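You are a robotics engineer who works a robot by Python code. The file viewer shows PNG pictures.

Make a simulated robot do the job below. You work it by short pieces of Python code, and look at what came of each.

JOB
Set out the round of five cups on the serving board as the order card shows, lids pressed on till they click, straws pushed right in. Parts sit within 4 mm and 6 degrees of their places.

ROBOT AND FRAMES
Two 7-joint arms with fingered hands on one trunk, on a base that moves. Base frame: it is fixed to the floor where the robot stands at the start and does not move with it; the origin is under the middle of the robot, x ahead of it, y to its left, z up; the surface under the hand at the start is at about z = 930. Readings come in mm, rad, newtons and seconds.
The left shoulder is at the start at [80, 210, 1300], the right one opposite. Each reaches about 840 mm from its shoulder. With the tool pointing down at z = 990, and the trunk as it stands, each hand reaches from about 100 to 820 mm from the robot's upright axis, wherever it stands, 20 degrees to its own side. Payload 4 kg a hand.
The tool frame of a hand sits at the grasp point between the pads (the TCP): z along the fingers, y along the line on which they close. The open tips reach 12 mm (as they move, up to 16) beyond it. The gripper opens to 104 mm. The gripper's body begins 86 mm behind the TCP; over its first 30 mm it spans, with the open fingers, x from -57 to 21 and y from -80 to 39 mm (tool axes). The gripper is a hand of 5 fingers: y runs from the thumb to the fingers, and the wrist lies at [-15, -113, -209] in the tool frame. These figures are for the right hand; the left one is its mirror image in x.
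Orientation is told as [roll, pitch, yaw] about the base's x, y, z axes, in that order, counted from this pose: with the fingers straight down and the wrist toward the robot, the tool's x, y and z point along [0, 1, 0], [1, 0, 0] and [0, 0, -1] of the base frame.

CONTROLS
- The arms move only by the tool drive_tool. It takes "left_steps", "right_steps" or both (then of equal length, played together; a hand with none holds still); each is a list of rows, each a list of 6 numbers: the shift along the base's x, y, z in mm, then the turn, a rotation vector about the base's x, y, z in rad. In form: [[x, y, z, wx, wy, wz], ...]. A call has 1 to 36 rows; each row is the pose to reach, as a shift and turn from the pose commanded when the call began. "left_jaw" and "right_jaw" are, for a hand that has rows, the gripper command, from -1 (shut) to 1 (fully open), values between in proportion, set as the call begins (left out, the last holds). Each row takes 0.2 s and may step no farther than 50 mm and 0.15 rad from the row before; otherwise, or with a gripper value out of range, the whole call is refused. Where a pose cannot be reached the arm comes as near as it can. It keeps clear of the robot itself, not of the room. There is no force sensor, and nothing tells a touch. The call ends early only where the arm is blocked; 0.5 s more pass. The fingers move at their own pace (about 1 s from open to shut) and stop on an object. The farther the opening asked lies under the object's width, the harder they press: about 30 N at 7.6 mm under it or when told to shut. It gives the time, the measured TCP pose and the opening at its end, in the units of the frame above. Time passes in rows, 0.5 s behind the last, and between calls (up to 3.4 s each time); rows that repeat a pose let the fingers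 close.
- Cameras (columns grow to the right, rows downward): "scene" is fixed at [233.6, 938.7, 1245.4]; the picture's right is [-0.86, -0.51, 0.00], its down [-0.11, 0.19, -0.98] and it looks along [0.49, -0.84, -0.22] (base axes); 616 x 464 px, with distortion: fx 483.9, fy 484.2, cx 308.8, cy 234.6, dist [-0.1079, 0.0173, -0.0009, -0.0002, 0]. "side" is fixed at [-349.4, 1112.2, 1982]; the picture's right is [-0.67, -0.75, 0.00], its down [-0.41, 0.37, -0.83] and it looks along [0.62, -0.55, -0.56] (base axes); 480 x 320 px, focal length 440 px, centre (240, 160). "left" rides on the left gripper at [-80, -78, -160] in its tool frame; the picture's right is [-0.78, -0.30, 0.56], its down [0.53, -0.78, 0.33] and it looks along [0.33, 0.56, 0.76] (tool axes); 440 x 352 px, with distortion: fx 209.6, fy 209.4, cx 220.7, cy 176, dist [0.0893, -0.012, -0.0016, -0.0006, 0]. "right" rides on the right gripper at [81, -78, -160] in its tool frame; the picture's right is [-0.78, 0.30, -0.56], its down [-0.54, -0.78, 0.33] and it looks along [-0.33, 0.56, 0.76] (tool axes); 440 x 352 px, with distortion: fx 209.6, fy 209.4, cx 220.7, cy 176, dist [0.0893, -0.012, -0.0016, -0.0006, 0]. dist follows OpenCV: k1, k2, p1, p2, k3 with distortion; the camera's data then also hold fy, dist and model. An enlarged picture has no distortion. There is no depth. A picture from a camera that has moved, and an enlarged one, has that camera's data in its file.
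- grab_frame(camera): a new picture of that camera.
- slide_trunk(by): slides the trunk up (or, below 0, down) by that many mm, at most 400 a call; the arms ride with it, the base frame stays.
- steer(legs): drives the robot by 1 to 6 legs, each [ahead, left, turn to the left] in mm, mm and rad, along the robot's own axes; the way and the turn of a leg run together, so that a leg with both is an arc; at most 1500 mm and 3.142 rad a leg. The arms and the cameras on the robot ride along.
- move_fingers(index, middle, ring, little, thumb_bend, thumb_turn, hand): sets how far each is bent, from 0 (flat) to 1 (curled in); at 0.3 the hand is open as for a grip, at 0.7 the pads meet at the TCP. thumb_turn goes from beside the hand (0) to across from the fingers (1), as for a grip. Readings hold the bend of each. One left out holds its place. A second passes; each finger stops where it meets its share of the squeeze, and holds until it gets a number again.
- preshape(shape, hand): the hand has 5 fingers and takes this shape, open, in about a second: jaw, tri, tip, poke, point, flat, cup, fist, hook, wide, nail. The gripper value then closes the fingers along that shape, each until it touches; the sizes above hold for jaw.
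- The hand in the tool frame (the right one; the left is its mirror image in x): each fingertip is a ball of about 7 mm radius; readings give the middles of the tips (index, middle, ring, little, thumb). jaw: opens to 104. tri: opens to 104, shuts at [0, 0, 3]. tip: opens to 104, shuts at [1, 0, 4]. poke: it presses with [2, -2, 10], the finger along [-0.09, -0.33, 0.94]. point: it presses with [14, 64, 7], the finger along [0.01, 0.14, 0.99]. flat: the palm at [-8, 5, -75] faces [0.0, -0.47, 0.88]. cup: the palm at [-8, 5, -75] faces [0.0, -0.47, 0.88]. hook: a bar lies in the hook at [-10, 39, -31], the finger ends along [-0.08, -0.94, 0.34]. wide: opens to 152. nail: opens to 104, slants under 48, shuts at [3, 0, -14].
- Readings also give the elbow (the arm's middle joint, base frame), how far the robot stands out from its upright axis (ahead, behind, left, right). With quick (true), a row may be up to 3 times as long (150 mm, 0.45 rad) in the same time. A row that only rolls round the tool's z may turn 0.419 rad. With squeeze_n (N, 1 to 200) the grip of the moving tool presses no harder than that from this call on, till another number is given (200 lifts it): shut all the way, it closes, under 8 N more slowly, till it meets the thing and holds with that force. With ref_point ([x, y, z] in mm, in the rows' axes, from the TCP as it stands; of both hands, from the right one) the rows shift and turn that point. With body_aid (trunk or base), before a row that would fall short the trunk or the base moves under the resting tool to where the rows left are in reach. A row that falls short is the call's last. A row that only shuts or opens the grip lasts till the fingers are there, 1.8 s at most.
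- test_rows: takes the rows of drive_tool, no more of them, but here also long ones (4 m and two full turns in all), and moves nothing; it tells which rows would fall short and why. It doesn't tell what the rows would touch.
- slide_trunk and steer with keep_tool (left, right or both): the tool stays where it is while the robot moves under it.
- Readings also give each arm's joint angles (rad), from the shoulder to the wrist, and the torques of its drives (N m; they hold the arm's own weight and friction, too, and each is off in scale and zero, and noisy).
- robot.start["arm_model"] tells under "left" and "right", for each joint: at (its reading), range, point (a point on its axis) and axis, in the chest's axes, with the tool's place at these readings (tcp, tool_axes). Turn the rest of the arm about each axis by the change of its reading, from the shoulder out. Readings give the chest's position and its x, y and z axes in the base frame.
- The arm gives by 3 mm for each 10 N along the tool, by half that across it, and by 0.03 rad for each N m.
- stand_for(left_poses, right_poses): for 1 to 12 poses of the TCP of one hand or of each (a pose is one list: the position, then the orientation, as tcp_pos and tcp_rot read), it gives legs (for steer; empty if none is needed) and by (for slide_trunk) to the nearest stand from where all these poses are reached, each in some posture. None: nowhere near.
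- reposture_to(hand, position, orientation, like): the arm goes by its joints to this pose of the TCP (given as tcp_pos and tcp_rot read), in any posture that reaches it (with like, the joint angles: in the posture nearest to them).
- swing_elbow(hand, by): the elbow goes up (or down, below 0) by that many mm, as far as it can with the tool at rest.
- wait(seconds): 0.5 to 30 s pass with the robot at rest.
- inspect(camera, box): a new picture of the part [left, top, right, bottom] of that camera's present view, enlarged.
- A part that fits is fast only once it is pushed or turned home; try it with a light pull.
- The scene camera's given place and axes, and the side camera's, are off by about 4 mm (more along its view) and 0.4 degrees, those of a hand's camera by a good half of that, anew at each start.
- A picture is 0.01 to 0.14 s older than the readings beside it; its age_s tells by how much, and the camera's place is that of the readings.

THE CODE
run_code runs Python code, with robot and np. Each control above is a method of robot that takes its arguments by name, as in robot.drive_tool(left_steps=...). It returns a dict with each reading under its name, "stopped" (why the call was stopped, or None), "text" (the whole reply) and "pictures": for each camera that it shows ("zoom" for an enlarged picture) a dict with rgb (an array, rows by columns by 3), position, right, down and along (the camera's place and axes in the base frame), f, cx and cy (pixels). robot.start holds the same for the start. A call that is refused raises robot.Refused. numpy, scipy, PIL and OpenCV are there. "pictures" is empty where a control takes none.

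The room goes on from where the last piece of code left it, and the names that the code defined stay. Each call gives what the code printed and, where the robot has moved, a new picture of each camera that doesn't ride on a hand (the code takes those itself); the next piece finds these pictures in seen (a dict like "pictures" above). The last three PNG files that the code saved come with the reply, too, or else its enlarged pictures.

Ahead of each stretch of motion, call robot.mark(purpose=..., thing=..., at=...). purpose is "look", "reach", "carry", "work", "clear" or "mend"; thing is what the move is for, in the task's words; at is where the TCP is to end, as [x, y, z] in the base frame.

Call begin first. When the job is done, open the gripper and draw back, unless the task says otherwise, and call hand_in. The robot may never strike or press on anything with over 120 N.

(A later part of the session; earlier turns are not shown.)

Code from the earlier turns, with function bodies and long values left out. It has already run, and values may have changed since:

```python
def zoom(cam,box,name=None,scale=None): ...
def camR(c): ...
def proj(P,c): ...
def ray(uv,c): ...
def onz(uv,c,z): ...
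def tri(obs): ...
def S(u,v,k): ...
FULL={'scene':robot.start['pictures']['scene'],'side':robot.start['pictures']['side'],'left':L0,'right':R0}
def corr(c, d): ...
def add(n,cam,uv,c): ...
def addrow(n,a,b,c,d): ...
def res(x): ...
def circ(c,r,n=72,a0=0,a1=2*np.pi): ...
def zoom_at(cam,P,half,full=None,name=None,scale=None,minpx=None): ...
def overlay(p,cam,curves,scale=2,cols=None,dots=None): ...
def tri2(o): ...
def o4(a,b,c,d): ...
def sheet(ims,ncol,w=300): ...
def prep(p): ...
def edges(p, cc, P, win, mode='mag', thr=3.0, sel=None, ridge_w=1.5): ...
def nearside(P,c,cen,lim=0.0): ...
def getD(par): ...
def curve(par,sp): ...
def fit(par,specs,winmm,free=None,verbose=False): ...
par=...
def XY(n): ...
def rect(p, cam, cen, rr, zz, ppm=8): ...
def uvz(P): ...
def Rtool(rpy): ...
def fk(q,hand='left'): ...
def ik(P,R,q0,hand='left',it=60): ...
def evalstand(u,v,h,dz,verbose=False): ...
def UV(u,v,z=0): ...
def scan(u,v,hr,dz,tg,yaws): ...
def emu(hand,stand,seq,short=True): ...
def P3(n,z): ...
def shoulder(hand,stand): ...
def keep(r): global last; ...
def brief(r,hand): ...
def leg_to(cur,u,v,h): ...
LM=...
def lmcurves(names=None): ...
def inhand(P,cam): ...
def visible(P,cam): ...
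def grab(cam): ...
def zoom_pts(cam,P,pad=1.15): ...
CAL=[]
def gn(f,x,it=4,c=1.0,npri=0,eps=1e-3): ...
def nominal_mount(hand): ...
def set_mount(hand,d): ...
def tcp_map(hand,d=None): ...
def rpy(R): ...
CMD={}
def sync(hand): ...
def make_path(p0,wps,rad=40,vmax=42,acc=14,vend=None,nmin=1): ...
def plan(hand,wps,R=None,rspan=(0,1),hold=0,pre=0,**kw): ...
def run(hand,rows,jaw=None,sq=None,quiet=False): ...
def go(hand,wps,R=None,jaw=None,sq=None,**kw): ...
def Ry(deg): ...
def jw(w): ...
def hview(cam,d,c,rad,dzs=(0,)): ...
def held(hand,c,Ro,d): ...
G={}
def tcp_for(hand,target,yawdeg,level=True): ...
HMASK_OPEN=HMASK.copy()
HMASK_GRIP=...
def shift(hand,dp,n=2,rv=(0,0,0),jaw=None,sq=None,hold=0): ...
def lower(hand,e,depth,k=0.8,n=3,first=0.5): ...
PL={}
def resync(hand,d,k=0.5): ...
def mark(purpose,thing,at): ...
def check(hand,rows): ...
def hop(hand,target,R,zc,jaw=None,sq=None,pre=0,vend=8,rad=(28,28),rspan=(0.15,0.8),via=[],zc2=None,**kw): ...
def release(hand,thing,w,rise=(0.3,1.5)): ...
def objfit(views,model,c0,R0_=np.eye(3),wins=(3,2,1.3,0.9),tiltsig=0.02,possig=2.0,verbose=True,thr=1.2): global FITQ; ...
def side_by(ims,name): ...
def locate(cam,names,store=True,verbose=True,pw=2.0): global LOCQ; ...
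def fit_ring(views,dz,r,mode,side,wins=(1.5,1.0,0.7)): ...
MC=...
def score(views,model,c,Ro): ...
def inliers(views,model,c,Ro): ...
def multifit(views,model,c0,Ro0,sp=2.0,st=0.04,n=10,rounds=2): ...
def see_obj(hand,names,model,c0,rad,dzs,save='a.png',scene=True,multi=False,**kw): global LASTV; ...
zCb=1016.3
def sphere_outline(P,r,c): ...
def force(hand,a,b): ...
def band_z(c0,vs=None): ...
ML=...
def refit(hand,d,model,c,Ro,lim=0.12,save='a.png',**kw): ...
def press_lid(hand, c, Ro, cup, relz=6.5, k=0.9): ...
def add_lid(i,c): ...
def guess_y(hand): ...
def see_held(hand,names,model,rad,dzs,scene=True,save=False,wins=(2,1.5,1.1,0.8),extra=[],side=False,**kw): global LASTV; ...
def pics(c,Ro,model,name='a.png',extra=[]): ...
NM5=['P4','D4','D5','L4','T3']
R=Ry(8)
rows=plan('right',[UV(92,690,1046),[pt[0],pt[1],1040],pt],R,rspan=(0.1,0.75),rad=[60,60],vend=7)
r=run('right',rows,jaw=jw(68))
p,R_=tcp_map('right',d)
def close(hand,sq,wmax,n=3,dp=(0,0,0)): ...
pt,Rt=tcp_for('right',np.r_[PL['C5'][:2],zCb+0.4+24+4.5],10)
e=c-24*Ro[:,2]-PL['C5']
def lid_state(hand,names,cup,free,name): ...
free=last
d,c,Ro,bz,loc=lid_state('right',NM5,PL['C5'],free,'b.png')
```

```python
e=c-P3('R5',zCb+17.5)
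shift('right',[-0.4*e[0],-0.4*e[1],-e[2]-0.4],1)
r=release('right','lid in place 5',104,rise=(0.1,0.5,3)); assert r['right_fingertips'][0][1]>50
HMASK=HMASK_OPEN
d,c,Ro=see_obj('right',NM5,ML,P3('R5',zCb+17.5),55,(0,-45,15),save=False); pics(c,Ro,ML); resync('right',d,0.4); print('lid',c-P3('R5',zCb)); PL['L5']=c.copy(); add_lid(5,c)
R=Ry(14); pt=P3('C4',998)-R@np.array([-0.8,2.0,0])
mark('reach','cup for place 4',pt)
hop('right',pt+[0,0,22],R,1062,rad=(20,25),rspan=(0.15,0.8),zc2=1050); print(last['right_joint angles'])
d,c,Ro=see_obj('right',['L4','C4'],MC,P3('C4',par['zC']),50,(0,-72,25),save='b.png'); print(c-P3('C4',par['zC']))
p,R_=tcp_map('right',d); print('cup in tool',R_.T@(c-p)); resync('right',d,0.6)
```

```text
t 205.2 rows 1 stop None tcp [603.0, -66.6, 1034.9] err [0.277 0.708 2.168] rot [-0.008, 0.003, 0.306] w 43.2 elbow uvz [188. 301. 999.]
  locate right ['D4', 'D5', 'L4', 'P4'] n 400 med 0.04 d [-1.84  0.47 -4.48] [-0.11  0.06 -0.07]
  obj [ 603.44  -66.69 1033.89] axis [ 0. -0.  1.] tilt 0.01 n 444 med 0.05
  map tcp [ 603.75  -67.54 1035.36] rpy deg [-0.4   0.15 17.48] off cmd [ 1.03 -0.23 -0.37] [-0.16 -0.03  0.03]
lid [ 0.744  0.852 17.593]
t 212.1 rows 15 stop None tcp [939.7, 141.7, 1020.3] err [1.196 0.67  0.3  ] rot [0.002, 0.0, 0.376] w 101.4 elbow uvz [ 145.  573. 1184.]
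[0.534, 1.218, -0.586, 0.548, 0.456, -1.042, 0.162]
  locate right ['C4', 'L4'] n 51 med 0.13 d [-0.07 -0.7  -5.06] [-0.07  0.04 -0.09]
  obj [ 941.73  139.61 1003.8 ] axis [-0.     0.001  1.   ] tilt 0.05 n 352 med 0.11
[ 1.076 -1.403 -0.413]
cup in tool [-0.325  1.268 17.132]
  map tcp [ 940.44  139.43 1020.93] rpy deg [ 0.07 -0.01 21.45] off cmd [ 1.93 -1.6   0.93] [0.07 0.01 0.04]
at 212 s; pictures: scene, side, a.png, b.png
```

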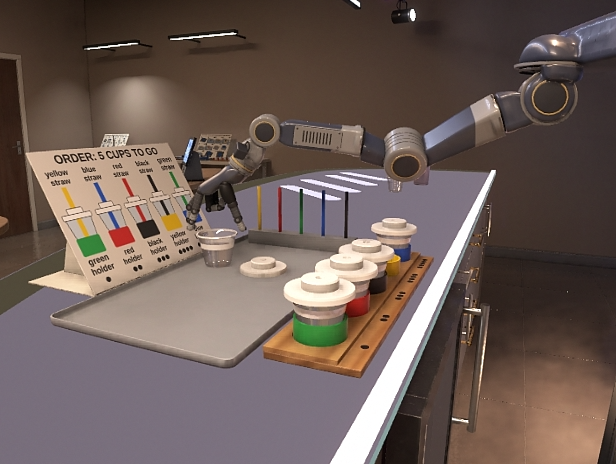

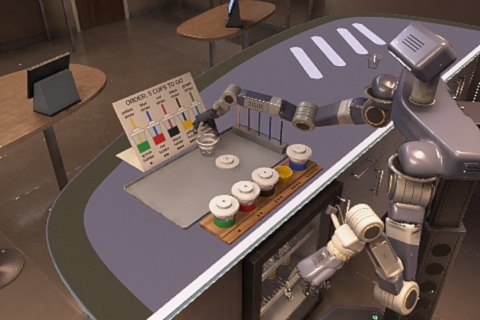

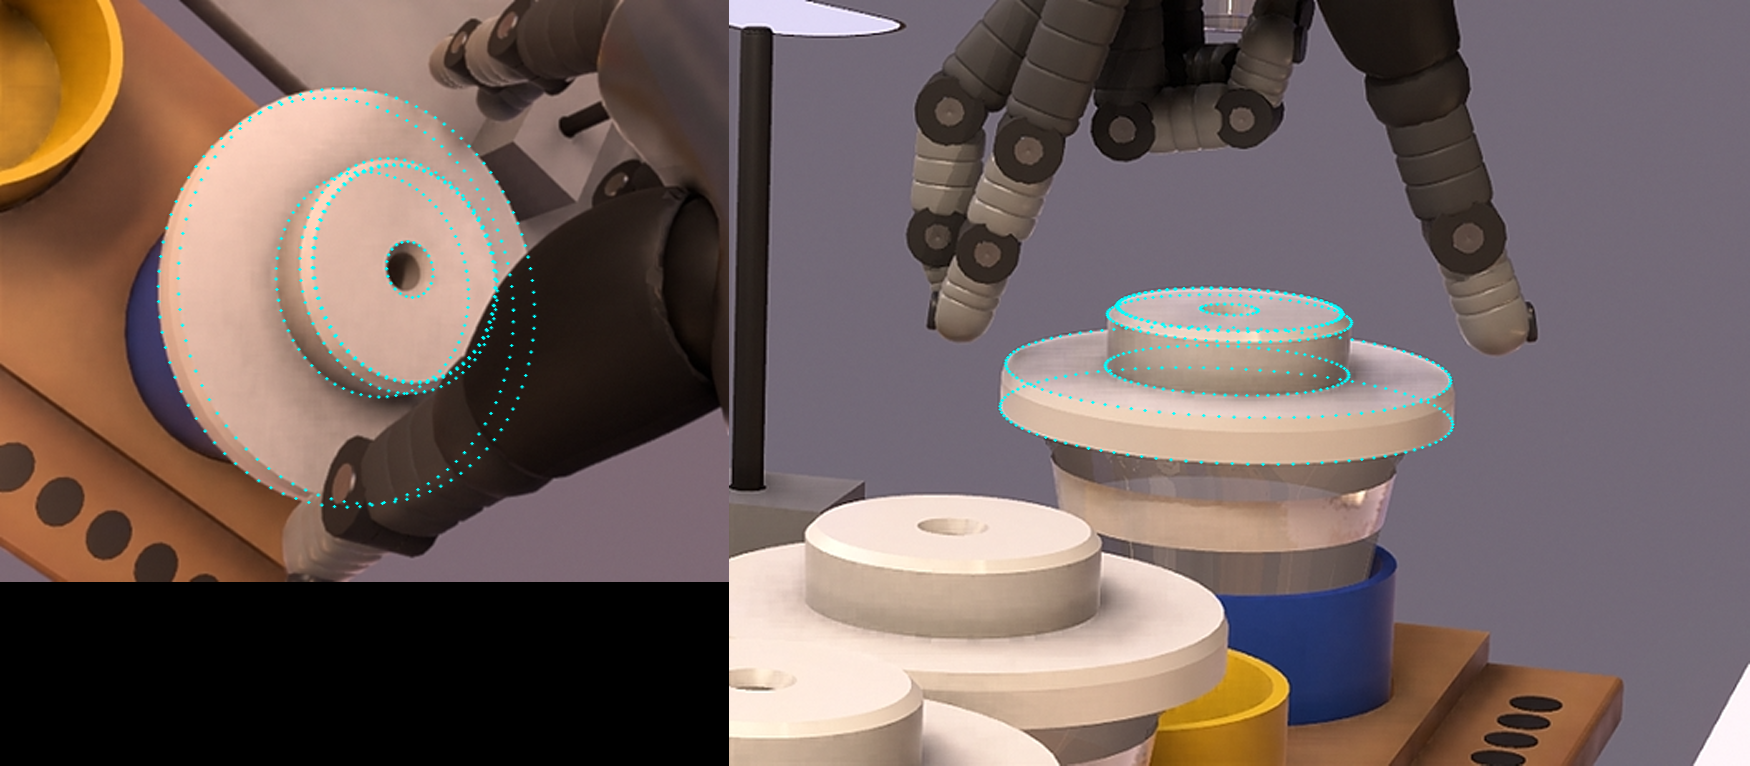

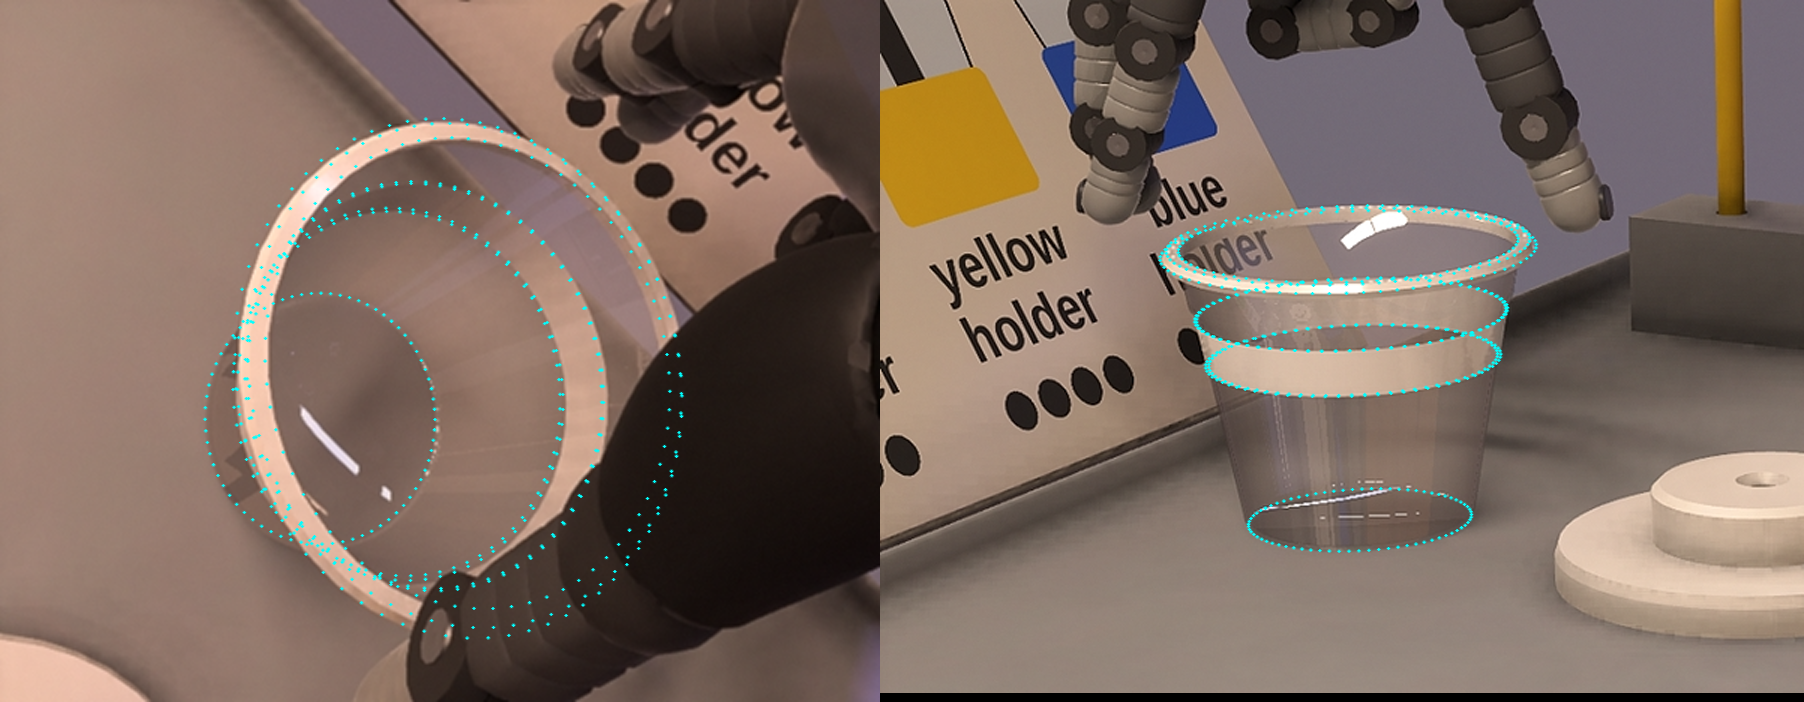

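```python
R=Ry(14); pt=P3('C4',997.7)-R@np.array([-0.8,1.8,0])+[0.4,-0.5,0]
go('right',[pt],R,acc=8,rspan=(0,0.6))
close('right',4,90,n=3)
HMASK=HMASK_GRIP
G['right']=(np.array([-0.8,2.0,-6.5]),np.array([0,0,-1.]))
d,c,Ro=see_held('right',['L4'],MC,50,(0,-72,15)); pics(c,Ro,MC); print('moved',c-P3('C4',par['zC']))
assert Ro[2,2]>0.998
pt,Rt=tcp_for('right',np.r_[PL['H4'][:2],zCb+38],14,level=False)
mark('carry','cup for place 4',pt-[0,0,38])
p0=CMD['right'][0]
rows=plan('right',[[p0[0],p0[1],1056],UV(30,720,1058),[pt[0],pt[1],1056],pt],Rt,rspan=(0.15,0.85),rad=[32,60,10],vend=8,acc=11,vmax=40); check('right',rows); r=run('right',rows); print(r['right_fingertips'],r['right_joint angles'])
NM4=['D3','D4','T3','L4','T2']
d,c,Ro=see_held('right',NM4,MC,50,(0,-80,15),wins=(3,2,1.5,1),side=True); c,Ro=refit('right',d,MC,c,Ro,0.2,False); pics(c,Ro,MC,'b.png'); resync('right',d)
print('err',c-np.r_[PL['H4'][:2],zCb],'bottom',c-71.6*Ro[:,2]-PL['H4'])
```

```text
t 213.2 rows 4 stop None tcp [939.2, 143.4, 996.8] err [ 0.11   2.797 -0.9  ] rot [0.002, 0.002, 0.376] w 101.4 elbow uvz [ 140.  567. 1171.]
t 214.5 rows 3 stop None tcp [939.2, 143.0, 996.9] err [ 0.11   2.397 -0.8  ] rot [0.002, 0.0, 0.376] w 90.2 elbow uvz [ 145.  568. 1172.]
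  waited, w 90.2
  waited, w 89.8
  tips [[7.7, 52.7, 5.2], [-8.2, 42.2, 3.5], [-25.1, -6.7, -61.3], [-35.9, -6.6, -66.7], [0.3, -55.7, 3.0]]
  locate right ['L4'] n 20 med 0.08 d [-0.76 -0.44 -4.9 ] [-0.1   0.02 -0.03]
  obj [ 939.54  140.52 1004.48] axis [-0.001 -0.002  1.   ] tilt 0.11 n 325 med 0.18
  in tool [-2.86  0.16 -6.83] axis [ 0.002  0.    -1.   ]
moved [-1.119 -0.492  0.269]
t 219.5 rows 15 stop None tcp [587.0, 49.7, 1047.6] err [0.558 2.689 0.133] rot [0.002, 0.0, 0.376] w 89.4 elbow uvz [ 206.  372. 1010.]
[[7.7, 52.7, 5.2], [-8.2, 42.2, 3.5], [-25.3, -5.8, -61.7], [-35.9, -6.6, -66.7], [-1.0, -54.3, 3.7]] [1.002, 0.342, -0.92, 2.292, 0.065, -1.883, 0.396]
  locate right ['D3', 'D4', 'L4', 'T2', 'T3'] n 382 med 0.05 d [-0.85 -0.12 -4.79] [-0.13 -0.   -0.07]
  obj [ 587.74   46.54 1053.02] axis [-0.017  0.036  0.999] tilt 2.26 n 497 med 0.34
  in tool [-3.72  0.55 -6.37] axis [ 0.042 -0.002 -0.999]
  scores [102, 101, 95, 95, 94, 70]
  obj [ 588.73   46.02 1050.81] axis [-0.029  0.085  0.996] tilt 5.13 n 136 med 0.14
  scores [346, 292, 222, 215, 197, 190]
  obj [ 586.65   46.28 1054.25] axis [-0.021  0.072  0.997] tilt 4.32 n 429 med 0.11
  obj [ 586.67   46.21 1054.21] axis [-0.019  0.073  0.997] tilt 4.32 n 563 med 0.13
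  in tool [-3.63 -0.55 -7.56] axis [ 0.077  0.01  -0.997]
  map tcp [ 585.86   49.82 1046.66] rpy deg [ 0.13 -0.06 21.51] off cmd [-0.58  2.81 -0.8 ] [ 0.14 -0.    0.09]
err [-0.961  1.812 37.912] bottom [ 0.395 -3.412  6.097]
at 220 s; pictures: scene, side, a.png, b.png
```

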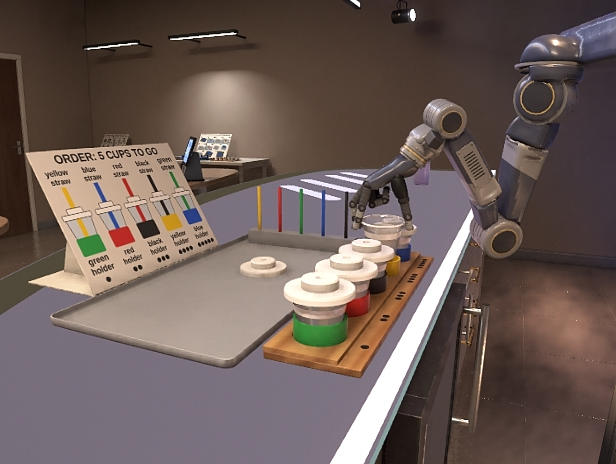

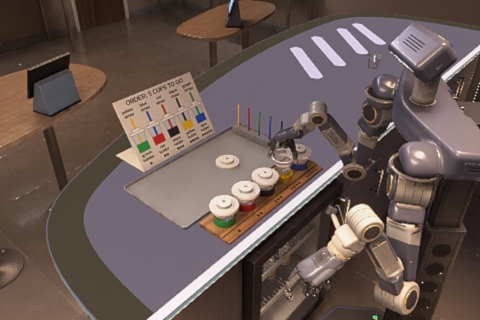

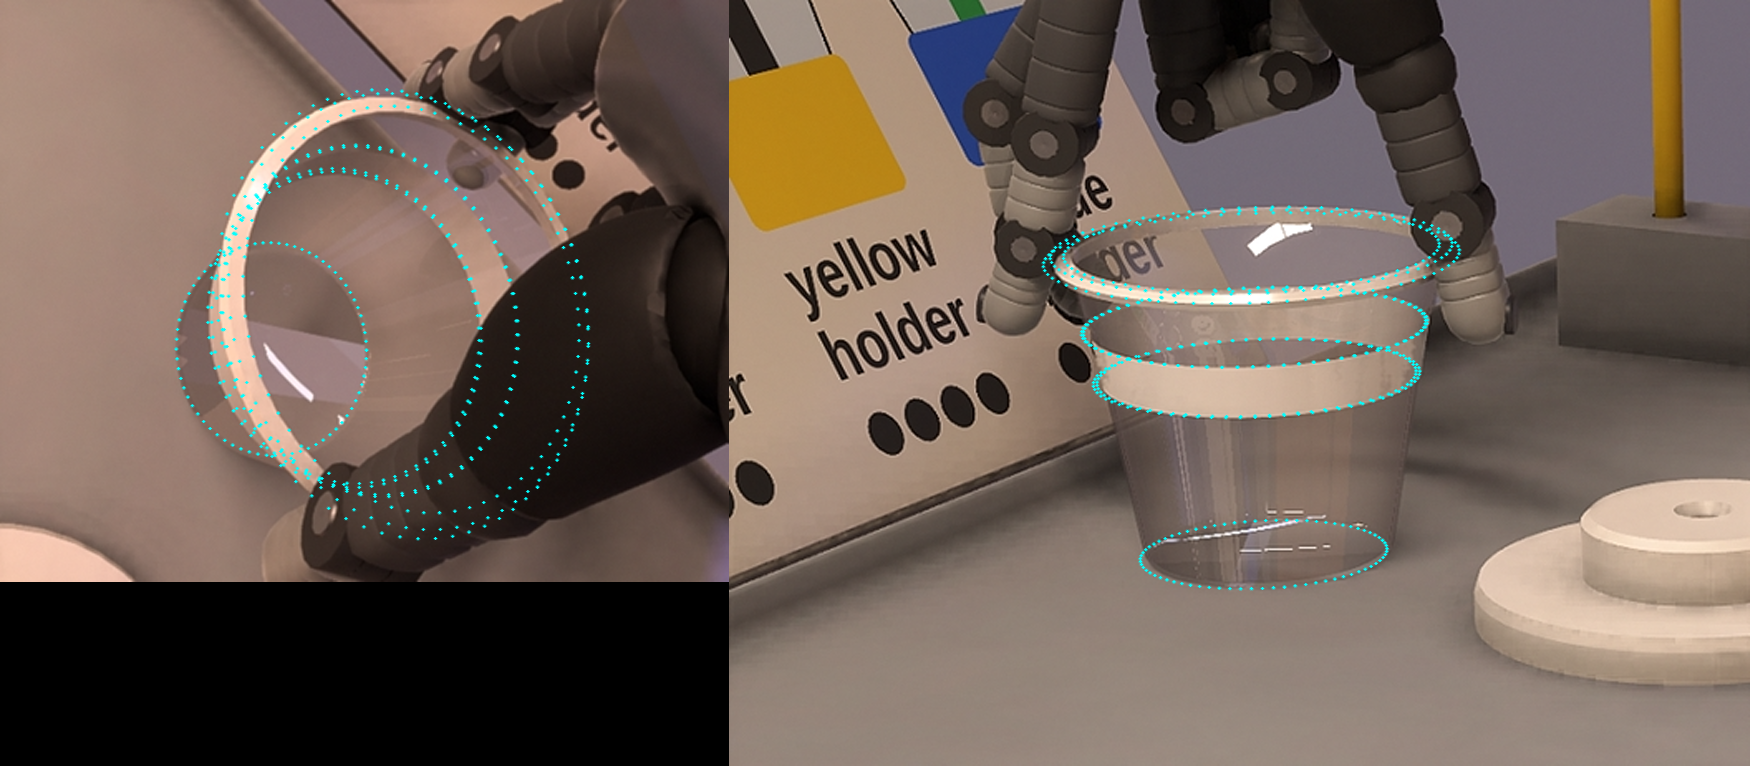

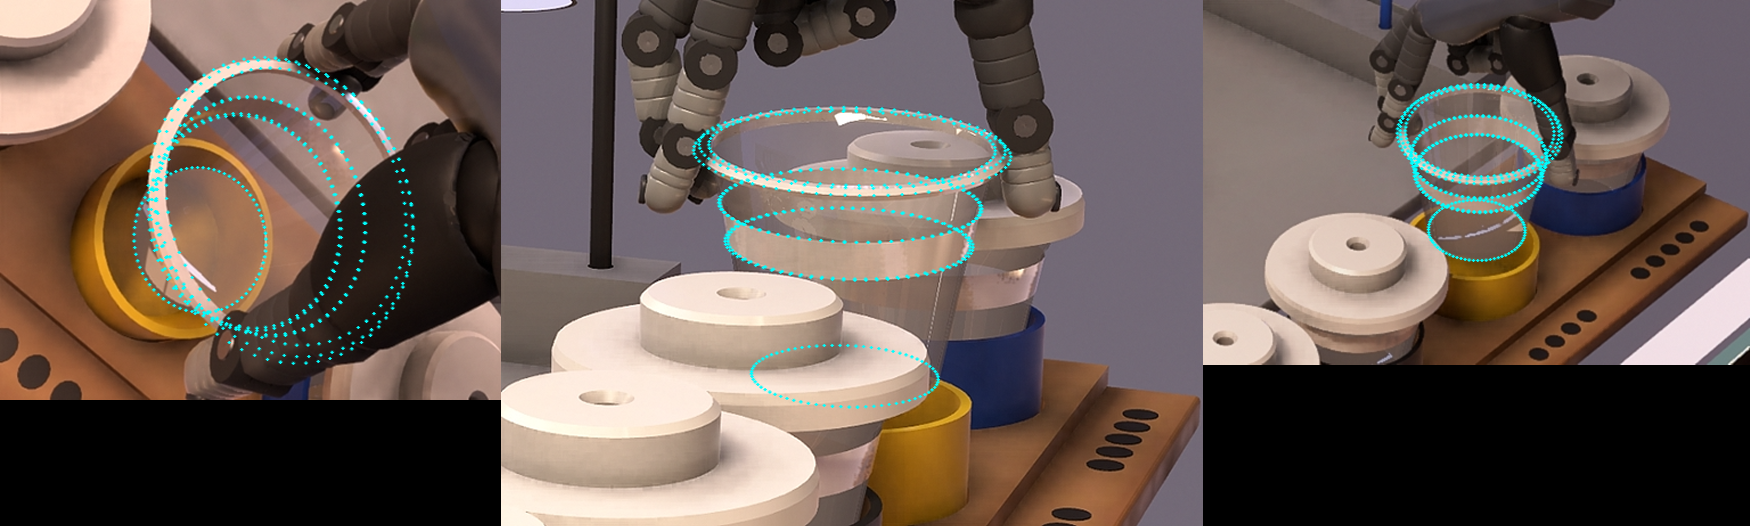

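```python
pt,Rt=tcp_for('right',np.r_[(PL['H4'][:2]+XY('R4'))/2,zCb-0.3],14)
pt=pt+[0.2,-0.7,0]
rows=plan('right',[pt+[0,0,25],pt],Rt,rspan=(0,0.5),rad=10,acc=6,vend=4); check('right',rows); r=run('right',rows)
d,c,Ro=see_held('right',NM4,MC[:-1],50,(0,-40,15),wins=(2,1.5,1),side=True); c,Ro=refit('right',d,MC[:-1],c,Ro,0.2,False); resync('right',d); pics(c,Ro,MC[:-1],'c.png')
print('err',c-P3('R4',zCb)); assert abs(c[2]-zCb)<1.5 and Ro[2,2]>0.999
r=release('right','cup in place 4',104,rise=(0.1,0.4,3,13,26,35))
HMASK=HMASK_OPEN
d,c,Ro=see_obj('right',NM4,MC[:-1],c,50,(0,-40,15),save='a.png'); resync('right',d,0.3)
print('cup - recess',c-P3('R4',zCb)); assert abs(c[2]-zCb)<1 and Ro[2,2]>0.9995
PL['C4']=c.copy()
```

```text
t 221.2 rows 6 stop None tcp [587.0, 47.8, 1008.1] err [-0.183  0.266 -0.651] rot [0.078, -0.012, 0.375] w 88.5 elbow uvz [ 177.  292. 1000.]
  locate right ['D3', 'D4', 'L4', 'T3'] n 329 med 0.04 d [-1.83 -0.57 -4.  ] [-0.08  0.09  0.01]
  obj [ 587.29   42.53 1016.13] axis [0.005 0.002 1.   ] tilt 0.31 n 451 med 0.14
  in tool [-3.51 -0.35 -8.37] axis [ 0.077  0.018 -0.997]
  map tcp [ 586.19   46.56 1008.06] rpy deg [ 4.43 -0.74 21.51] off cmd [-0.99 -0.98 -0.69] [ 0.07 -0.15  0.12]
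err [-0.942 -1.247 -0.166]
  locate right ['D3', 'D4', 'L4', 'T2', 'T3'] n 386 med 0.04 d [-1.98  0.2  -4.82] [-0.07  0.08  0.  ]
  obj [ 588.33   43.02 1016.34] axis [-0.001  0.001  1.   ] tilt 0.07 n 258 med 0.14
  map tcp [ 586.16   46.34 1042.03] rpy deg [ 4.43 -0.67 21.45] off cmd [-0.53 -0.7  -1.37] [ 0.01 -0.    0.  ]
cup - recess [ 0.098 -0.76   0.038]
at 228 s; pictures: scene, side, c.png, a.png
```

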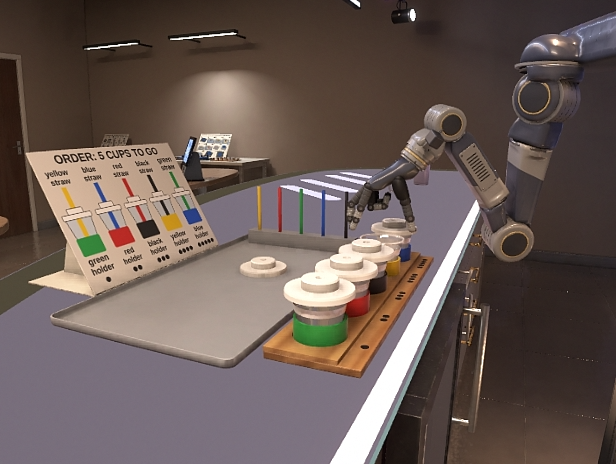

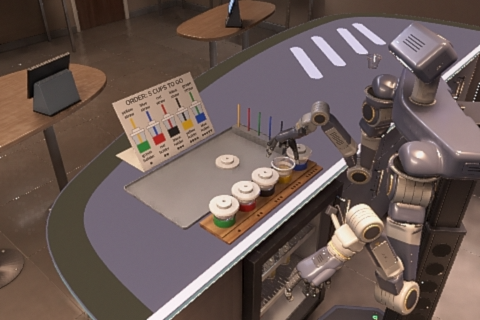

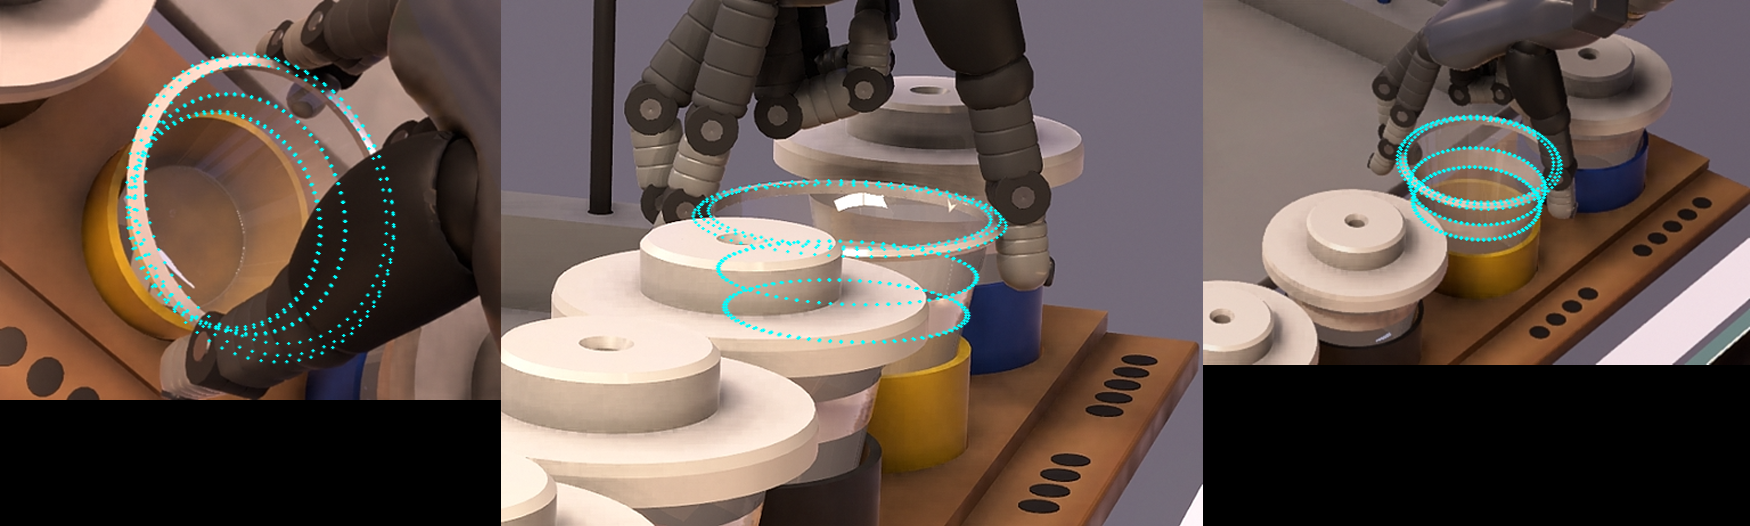

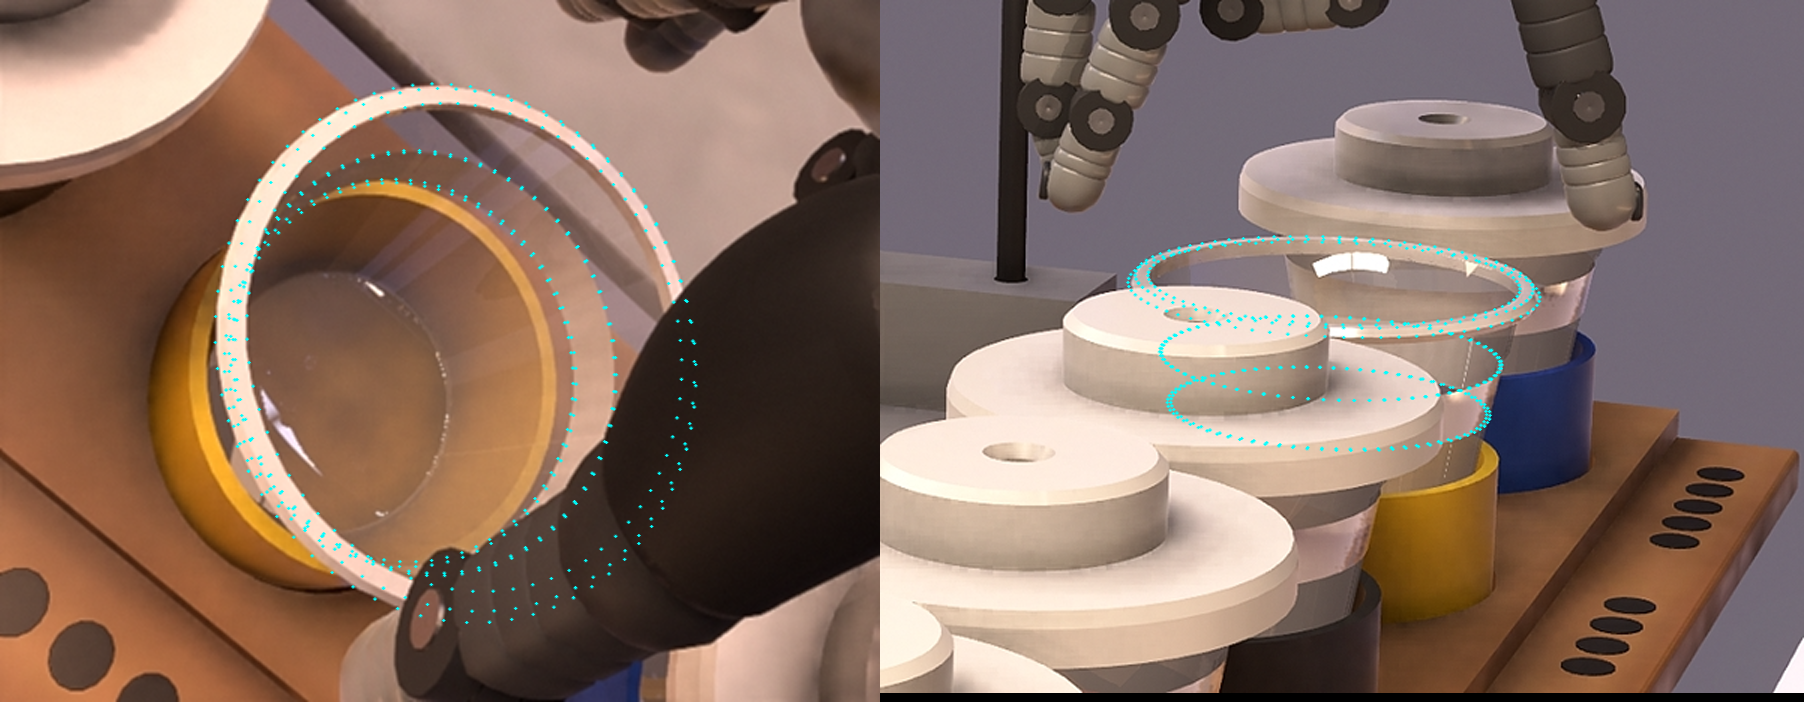

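```python
R=Ry(16); pt=P3('L4',956.3)-R@np.array([-0.5,0.6,0])
mark('reach','lid for place 4',pt)
r=keep(robot.slide_trunk(by=130)); print(r['right_tcp_pos'],r['trunk travel left (down, up)'],r['chest position'])
d=locate('right',['D3','D4','T3','T2','L4','T5']); resync('right',d,1.0)
CMD['right']=(CMD['right'][0]+[0.3,0.3,0.5],CMD['right'][1])
rows=plan('right',[[pt[0],pt[1],1040],pt],R,rspan=(0.0,0.7),rad=[55],vend=7); check('right',rows); r=run('right',rows,jaw=jw(68))
HMASK=HMASK_GRIP
d,c,Ro=see_obj('right',['L4'],ML,P3('L4',par['zL']),55,(0,-24,25),save='b.png')
p,R_=tcp_map('right',d); print('lid in tool',R_.T@(c-p),r['right_fingertips'])
```

```text
[587.9, 46.7, 1172.8] [-805.0, 35.0] [113.9, -21.1, 1430.5]
  locate right ['D3', 'D4', 'L4', 'T2', 'T3', 'T5'] n 461 med 0.05 d [-0.69  0.12 -6.26] [-0.1   0.08 -0.09]
  map tcp [ 586.49   46.52 1171.99] rpy deg [ 4.47 -0.59 21.43] off cmd [ -0.04  -0.32 128.99] [ 0.01  0.08 -0.01]
t 232.7 rows 13 stop None tcp [824.6, 127.1, 955.3] err [ 0.286  0.669 -1.   ] rot [-0.002, -0.003, 0.403] w 68.0 elbow uvz [ 193.  477. 1191.]
  locate right ['L4'] n 33 med 0.29 d [ 0.17  0.13 -4.33] [-0.11  0.05 -0.04]
  obj [825.45 125.85 956.37] axis [0.    0.001 1.   ] tilt 0.05 n 425 med 0.10
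lid in tool [ 1.004  1.618 -1.453] [[8.0, 41.2, 3.8], [-8.4, 41.3, 4.0], [-24.7, -6.2, -54.7], [-37.0, -7.3, -62.0], [-0.2, -41.9, 3.0]]
at 233 s; pictures: scene, side, b.png
```

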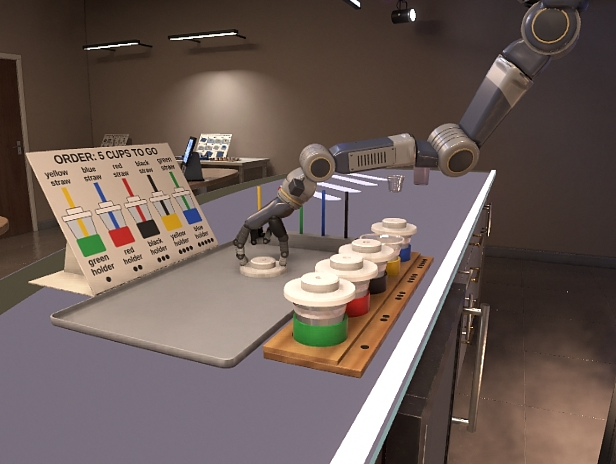

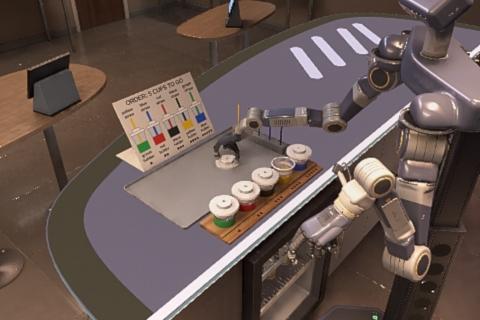

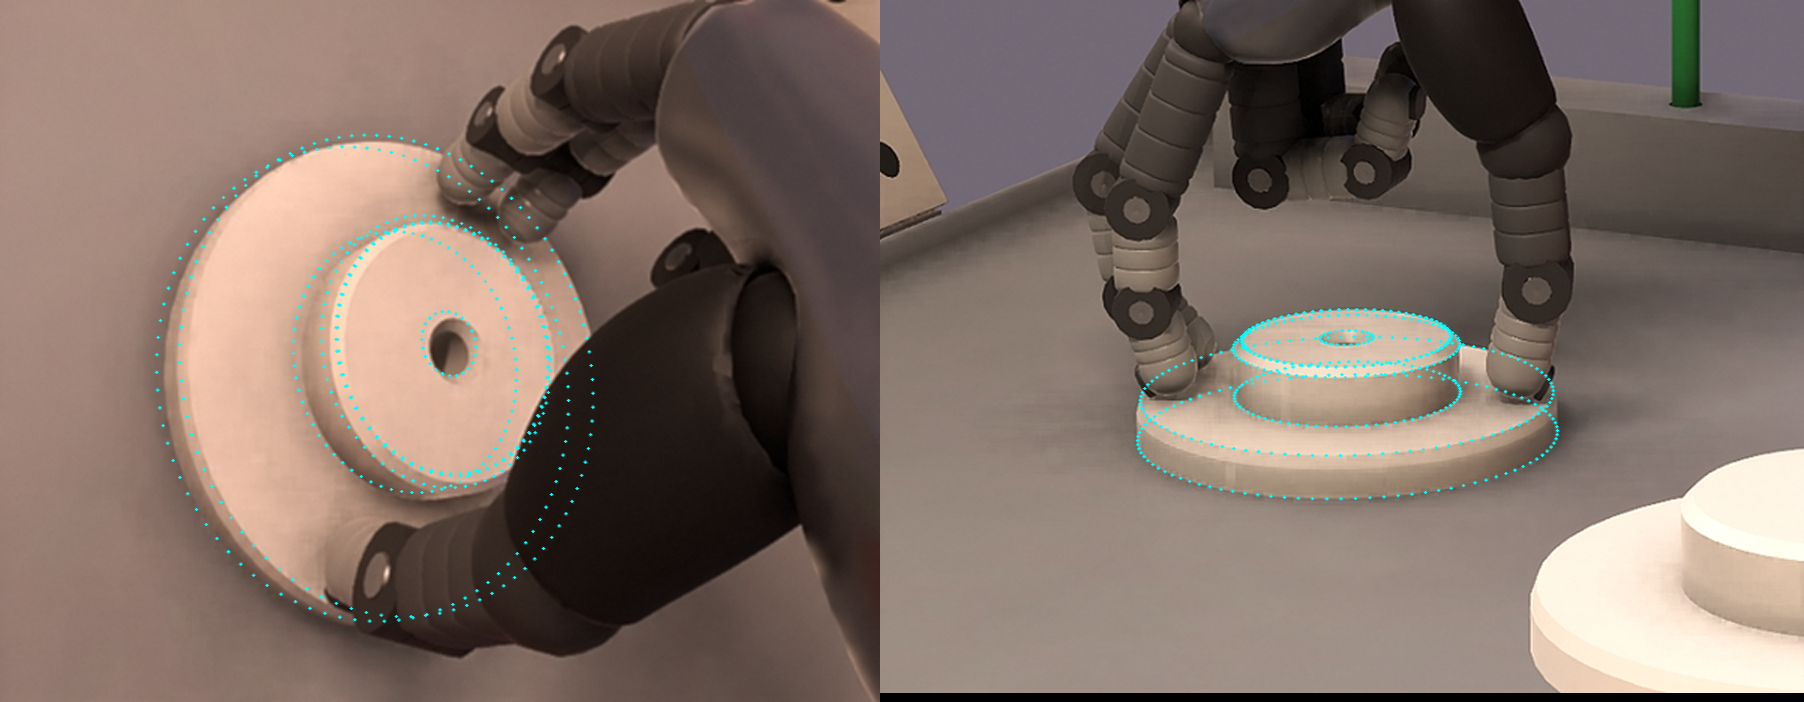

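```python
import inspect as _ins
hand='right'
r=close('right',15,47,n=4,dp=(0,0,1.0))
G[hand]=(np.array([-1,guess_y(hand)+0.8,-0.4]),np.array([0,0,-1.]))
print(G[hand]); print(sorted(LM.keys()))
```

```text
t 233.9 rows 4 stop None tcp [822.2, 126.9, 957.6] err [-2.114  0.469  0.3  ] rot [-0.002, -0.001, 0.403] w 47.8 elbow uvz [ 193.  477. 1191.]
  waited, w 45.8
  tips [[9.8, 29.5, 4.2], [-9.4, 29.6, 3.1], [-25.3, -7.9, -60.3], [-36.7, -8.3, -65.8], [-0.5, -31.5, 3.2]]
(array([-1.   ,  0.425, -0.4  ]), array([ 0.,  0., -1.]))
['C1', 'C2', 'C3', 'C4', 'C5', 'D10', 'D20', 'D21', 'D30', 'D31', 'D32', 'D40', 'D41', 'D42', 'D43', 'D50', 'D51', 'D52', 'D53', 'D54', 'Hb', 'Hg', 'Hk', 'Hr', 'Hy', 'L1', 'L2', 'L3', 'L4', 'L5', 'P1', 'P2', 'P3', 'P4', 'P5', 'R1', 'R2', 'R3', 'R4', 'R5', 'T1', 'T2', 'T3', 'T5']
at 234 s; pictures: scene, side
```

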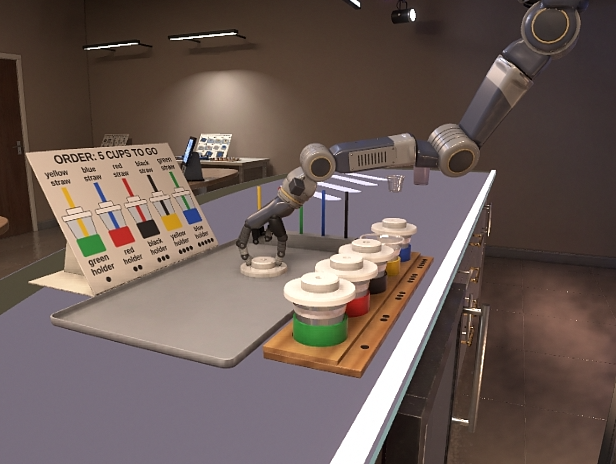

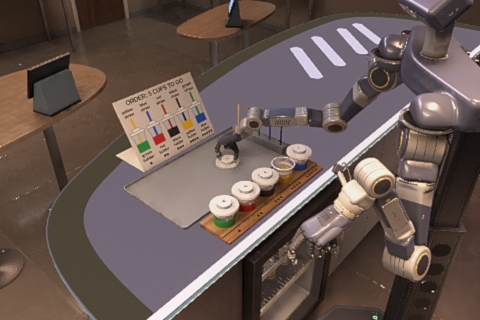

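```python
grab('right'); from PIL import Image
Image.fromarray(FULL['right']['rgb']).resize((880,704)).save('b.png')
for g in ['T1','T2','T3','T5','D1','D2','D3','D4','D5','P1','P2','P3','P4','P5']:
    P=np.vstack(lmcurves([n for n in LM if n.startswith(g)])); print(g, visible(P,'right').mean().round(2), LM[[n for n in LM if n.startswith(g)][0]])
print(CAL[-1]['d'], CAL[-2]['d'])
```

```text
T1 0.0 [('zT', 'rLh', '+', 24), ('zT', 'rLk', 'mag', 48), ('zT2', 'rT2', 'mag', 72)]
T2 0.0 [('zT', 'rLh', '+', 24), ('zT', 'rLk', 'mag', 48), ('zT2', 'rT2', 'mag', 72)]
T3 0.0 [('zT', 'rLh', '+', 24), ('zT', 'rLk', 'mag', 48), ('zT2', 'rT2', 'mag', 72)]
T5 0.0 [('zT', 'rLh', '+', 24), ('zT', 'rLk', 'mag', 48), ('zT2', 'rT2', 'mag', 72)]
D1 0.0 [('zD', 'rD', '+', 24)]
D2 0.0 [('zD', 'rD', '+', 24)]
D3 0.0 [('zD', 'rD', '+', 24)]
D4 0.0 [('zD', 'rD', '+', 24)]
D5 0.0 [('zD', 'rD', '+', 24)]
P1 0.0 [('zP', 'rHi', 'mag', 72), ('zP', 'rHo', 'mag', 72)]
P2 0.0 [('zP', 'rHi', 'mag', 72), ('zP', 'rHo', 'mag', 72)]
P3 0.0 [('zP', 'rHi', 'mag', 72), ('zP', 'rHo', 'mag', 72)]
P4 0.0 [('zP', 'rHi', 'mag', 72), ('zP', 'rHo', 'mag', 72)]
P5 0.0 [('zP', 'rHi', 'mag', 72), ('zP', 'rHo', 'mag', 72)]
[ 0.166  0.135 -4.327 -0.002  0.001 -0.001] [-0.688  0.121 -6.259 -0.002  0.001 -0.001]
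at 234 s; pictures: b.png
```

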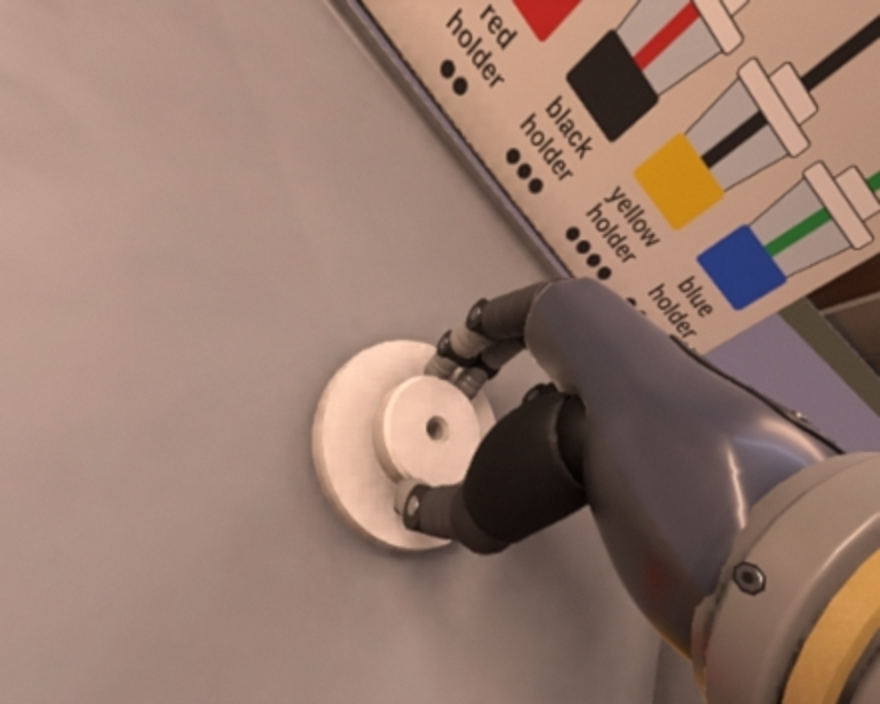

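```python
d=CAL[-1]['d']; p,R=tcp_map(hand,d); c0=p+R@G[hand][0]
vw=[(hview(hand,d,c0,55,(0,-24,25)),hand)]; LASTV=vw
c,Ro,cv_=objfit(vw,ML,c0,np.eye(3),wins=(2,1.5,1.1,0.8))
side_by([overlay(p_,None,cv_,1.6) for p_,cam in vw],'a.png'); held(hand,c,Ro,d); print(p,c,FITQ)
pt,Rt=tcp_for(hand,np.r_[PL['C4'][:2],zCb+0.4+24+4.5],14); print(pt,rpy(Rt),uvz(CMD[hand][0]))
```

```text
obj [824.51 122.9  957.46] axis [-0.002 -0.003  1.   ] tilt 0.22 n 196 med 0.07
  in tool [-0.39  0.73 -1.46] axis [-0.004 -0.002 -1.   ]
[823.685 122.974 955.991] [824.506 122.901 957.457] 0.0687282369321604
[ 587.507   43.113 1043.736] [-0.004  0.002  0.374] [-19.032 833.7   957.3  ]
at 234 s; pictures: a.png
```

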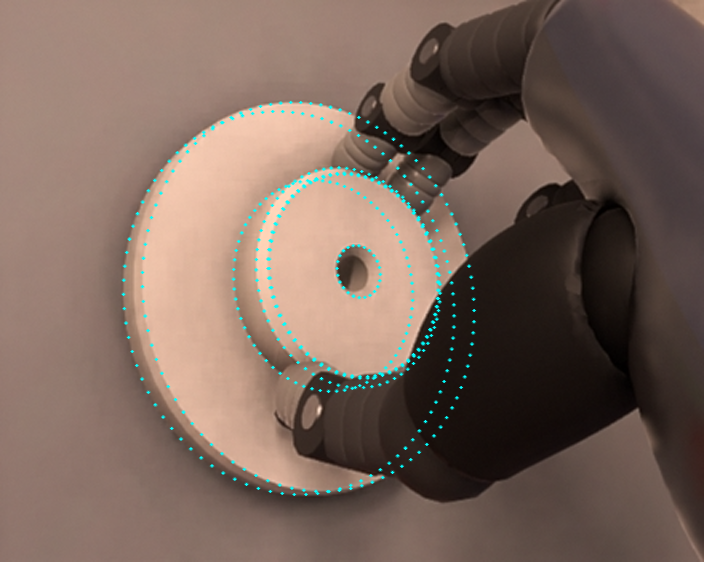

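```python
mark('carry','lid for place 4',pt)
hop(hand,pt,Rt,1060,vend=6,rad=(58,18),via=[UV(30,720,1060)])
NM=['D3','D4','T3','T2']
d,c,Ro=see_held(hand,NM,ML,55,(0,-45,15),save=True); c,Ro=refit(hand,d,ML,c,Ro); resync(hand,d); print('lid-cup',c-PL['C4']); free=last
```

```text
t 237.6 rows 14 stop None tcp [588.9, 41.7, 1043.4] err [ 1.393 -1.413 -0.336] rot [-0.002, 0.009, 0.375] w 44.9 elbow uvz [ 117.  202. 1148.]
  locate right ['D3', 'D4', 'T3'] n 290 med 0.04 d [-0.21 -0.45 -4.81] [-0.06  0.07 -0.05]
  obj [ 586.65   42.8  1042.87] axis [ 0.013 -0.014  1.   ] tilt 1.09 n 456 med 0.07
  in tool [ 0.22  0.76 -0.85] axis [-0.021 -0.    -1.   ]
  map tcp [ 586.02   42.32 1042.03] rpy deg [-0.18  0.45 21.43] off cmd [-1.48 -0.8  -1.71] [-0.05  0.32  0.01]
lid-cup [-1.677 -0.215 26.535]
at 238 s; pictures: scene, side, a.png
```

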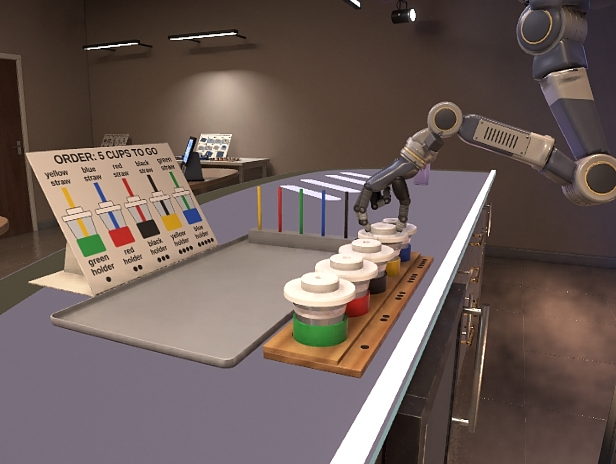

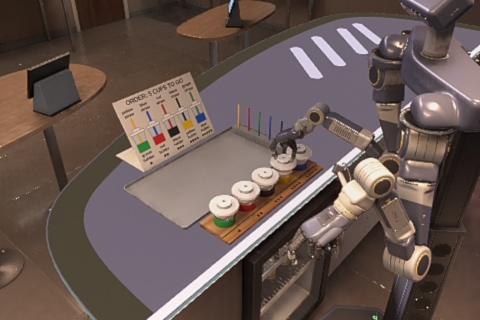

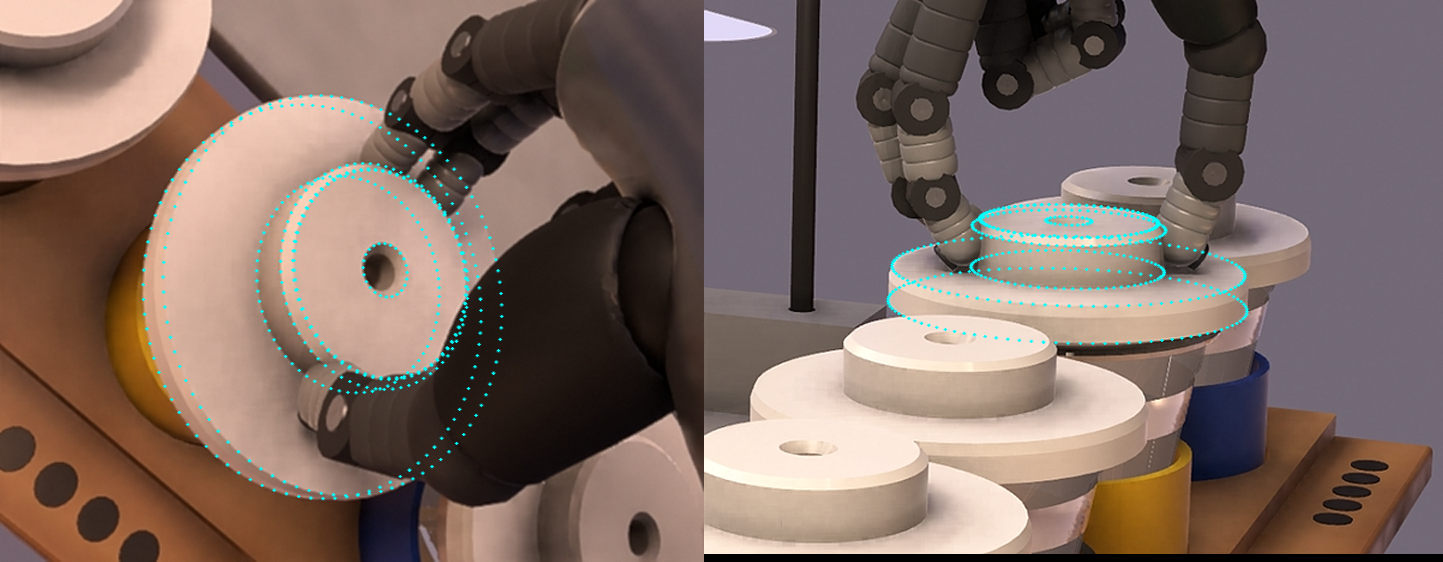

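```python
mark('work','lid on cup 4',np.r_[PL['C4'][:2],zCb+16])
press_lid(hand,c,Ro,PL['C4'],k=1.0)
d,c,Ro,bz,loc=lid_state(hand,NM,PL['C4'],free,'a.png')
```

```text
t 239.1 rows 7 stop None tcp [588.2, 45.2, 1032.4] err [-0.243  2.271  9.553] rot [-0.018, -0.012, 0.374] w 44.6 elbow uvz [ 114.  196. 1151.]
  locate right ['D3', 'D4', 'T3'] n 291 med 0.04 d [-1.33  0.06 -4.45] [-0.11  0.02 -0.05]
  obj [ 588.75   44.37 1033.24] axis [-0.003 -0.     1.   ] tilt 0.18 n 451 med 0.08
  in tool [-0.11  0.72 -1.92] axis [-0.019  0.011 -1.   ]
lid-cup [ 0.422  1.352 16.903] force [ -1.4   0.  -15.3] band (np.float64(9.4), np.float64(-1.37)) lid over cup 18.27
at 239 s; pictures: scene, side, a.png
```

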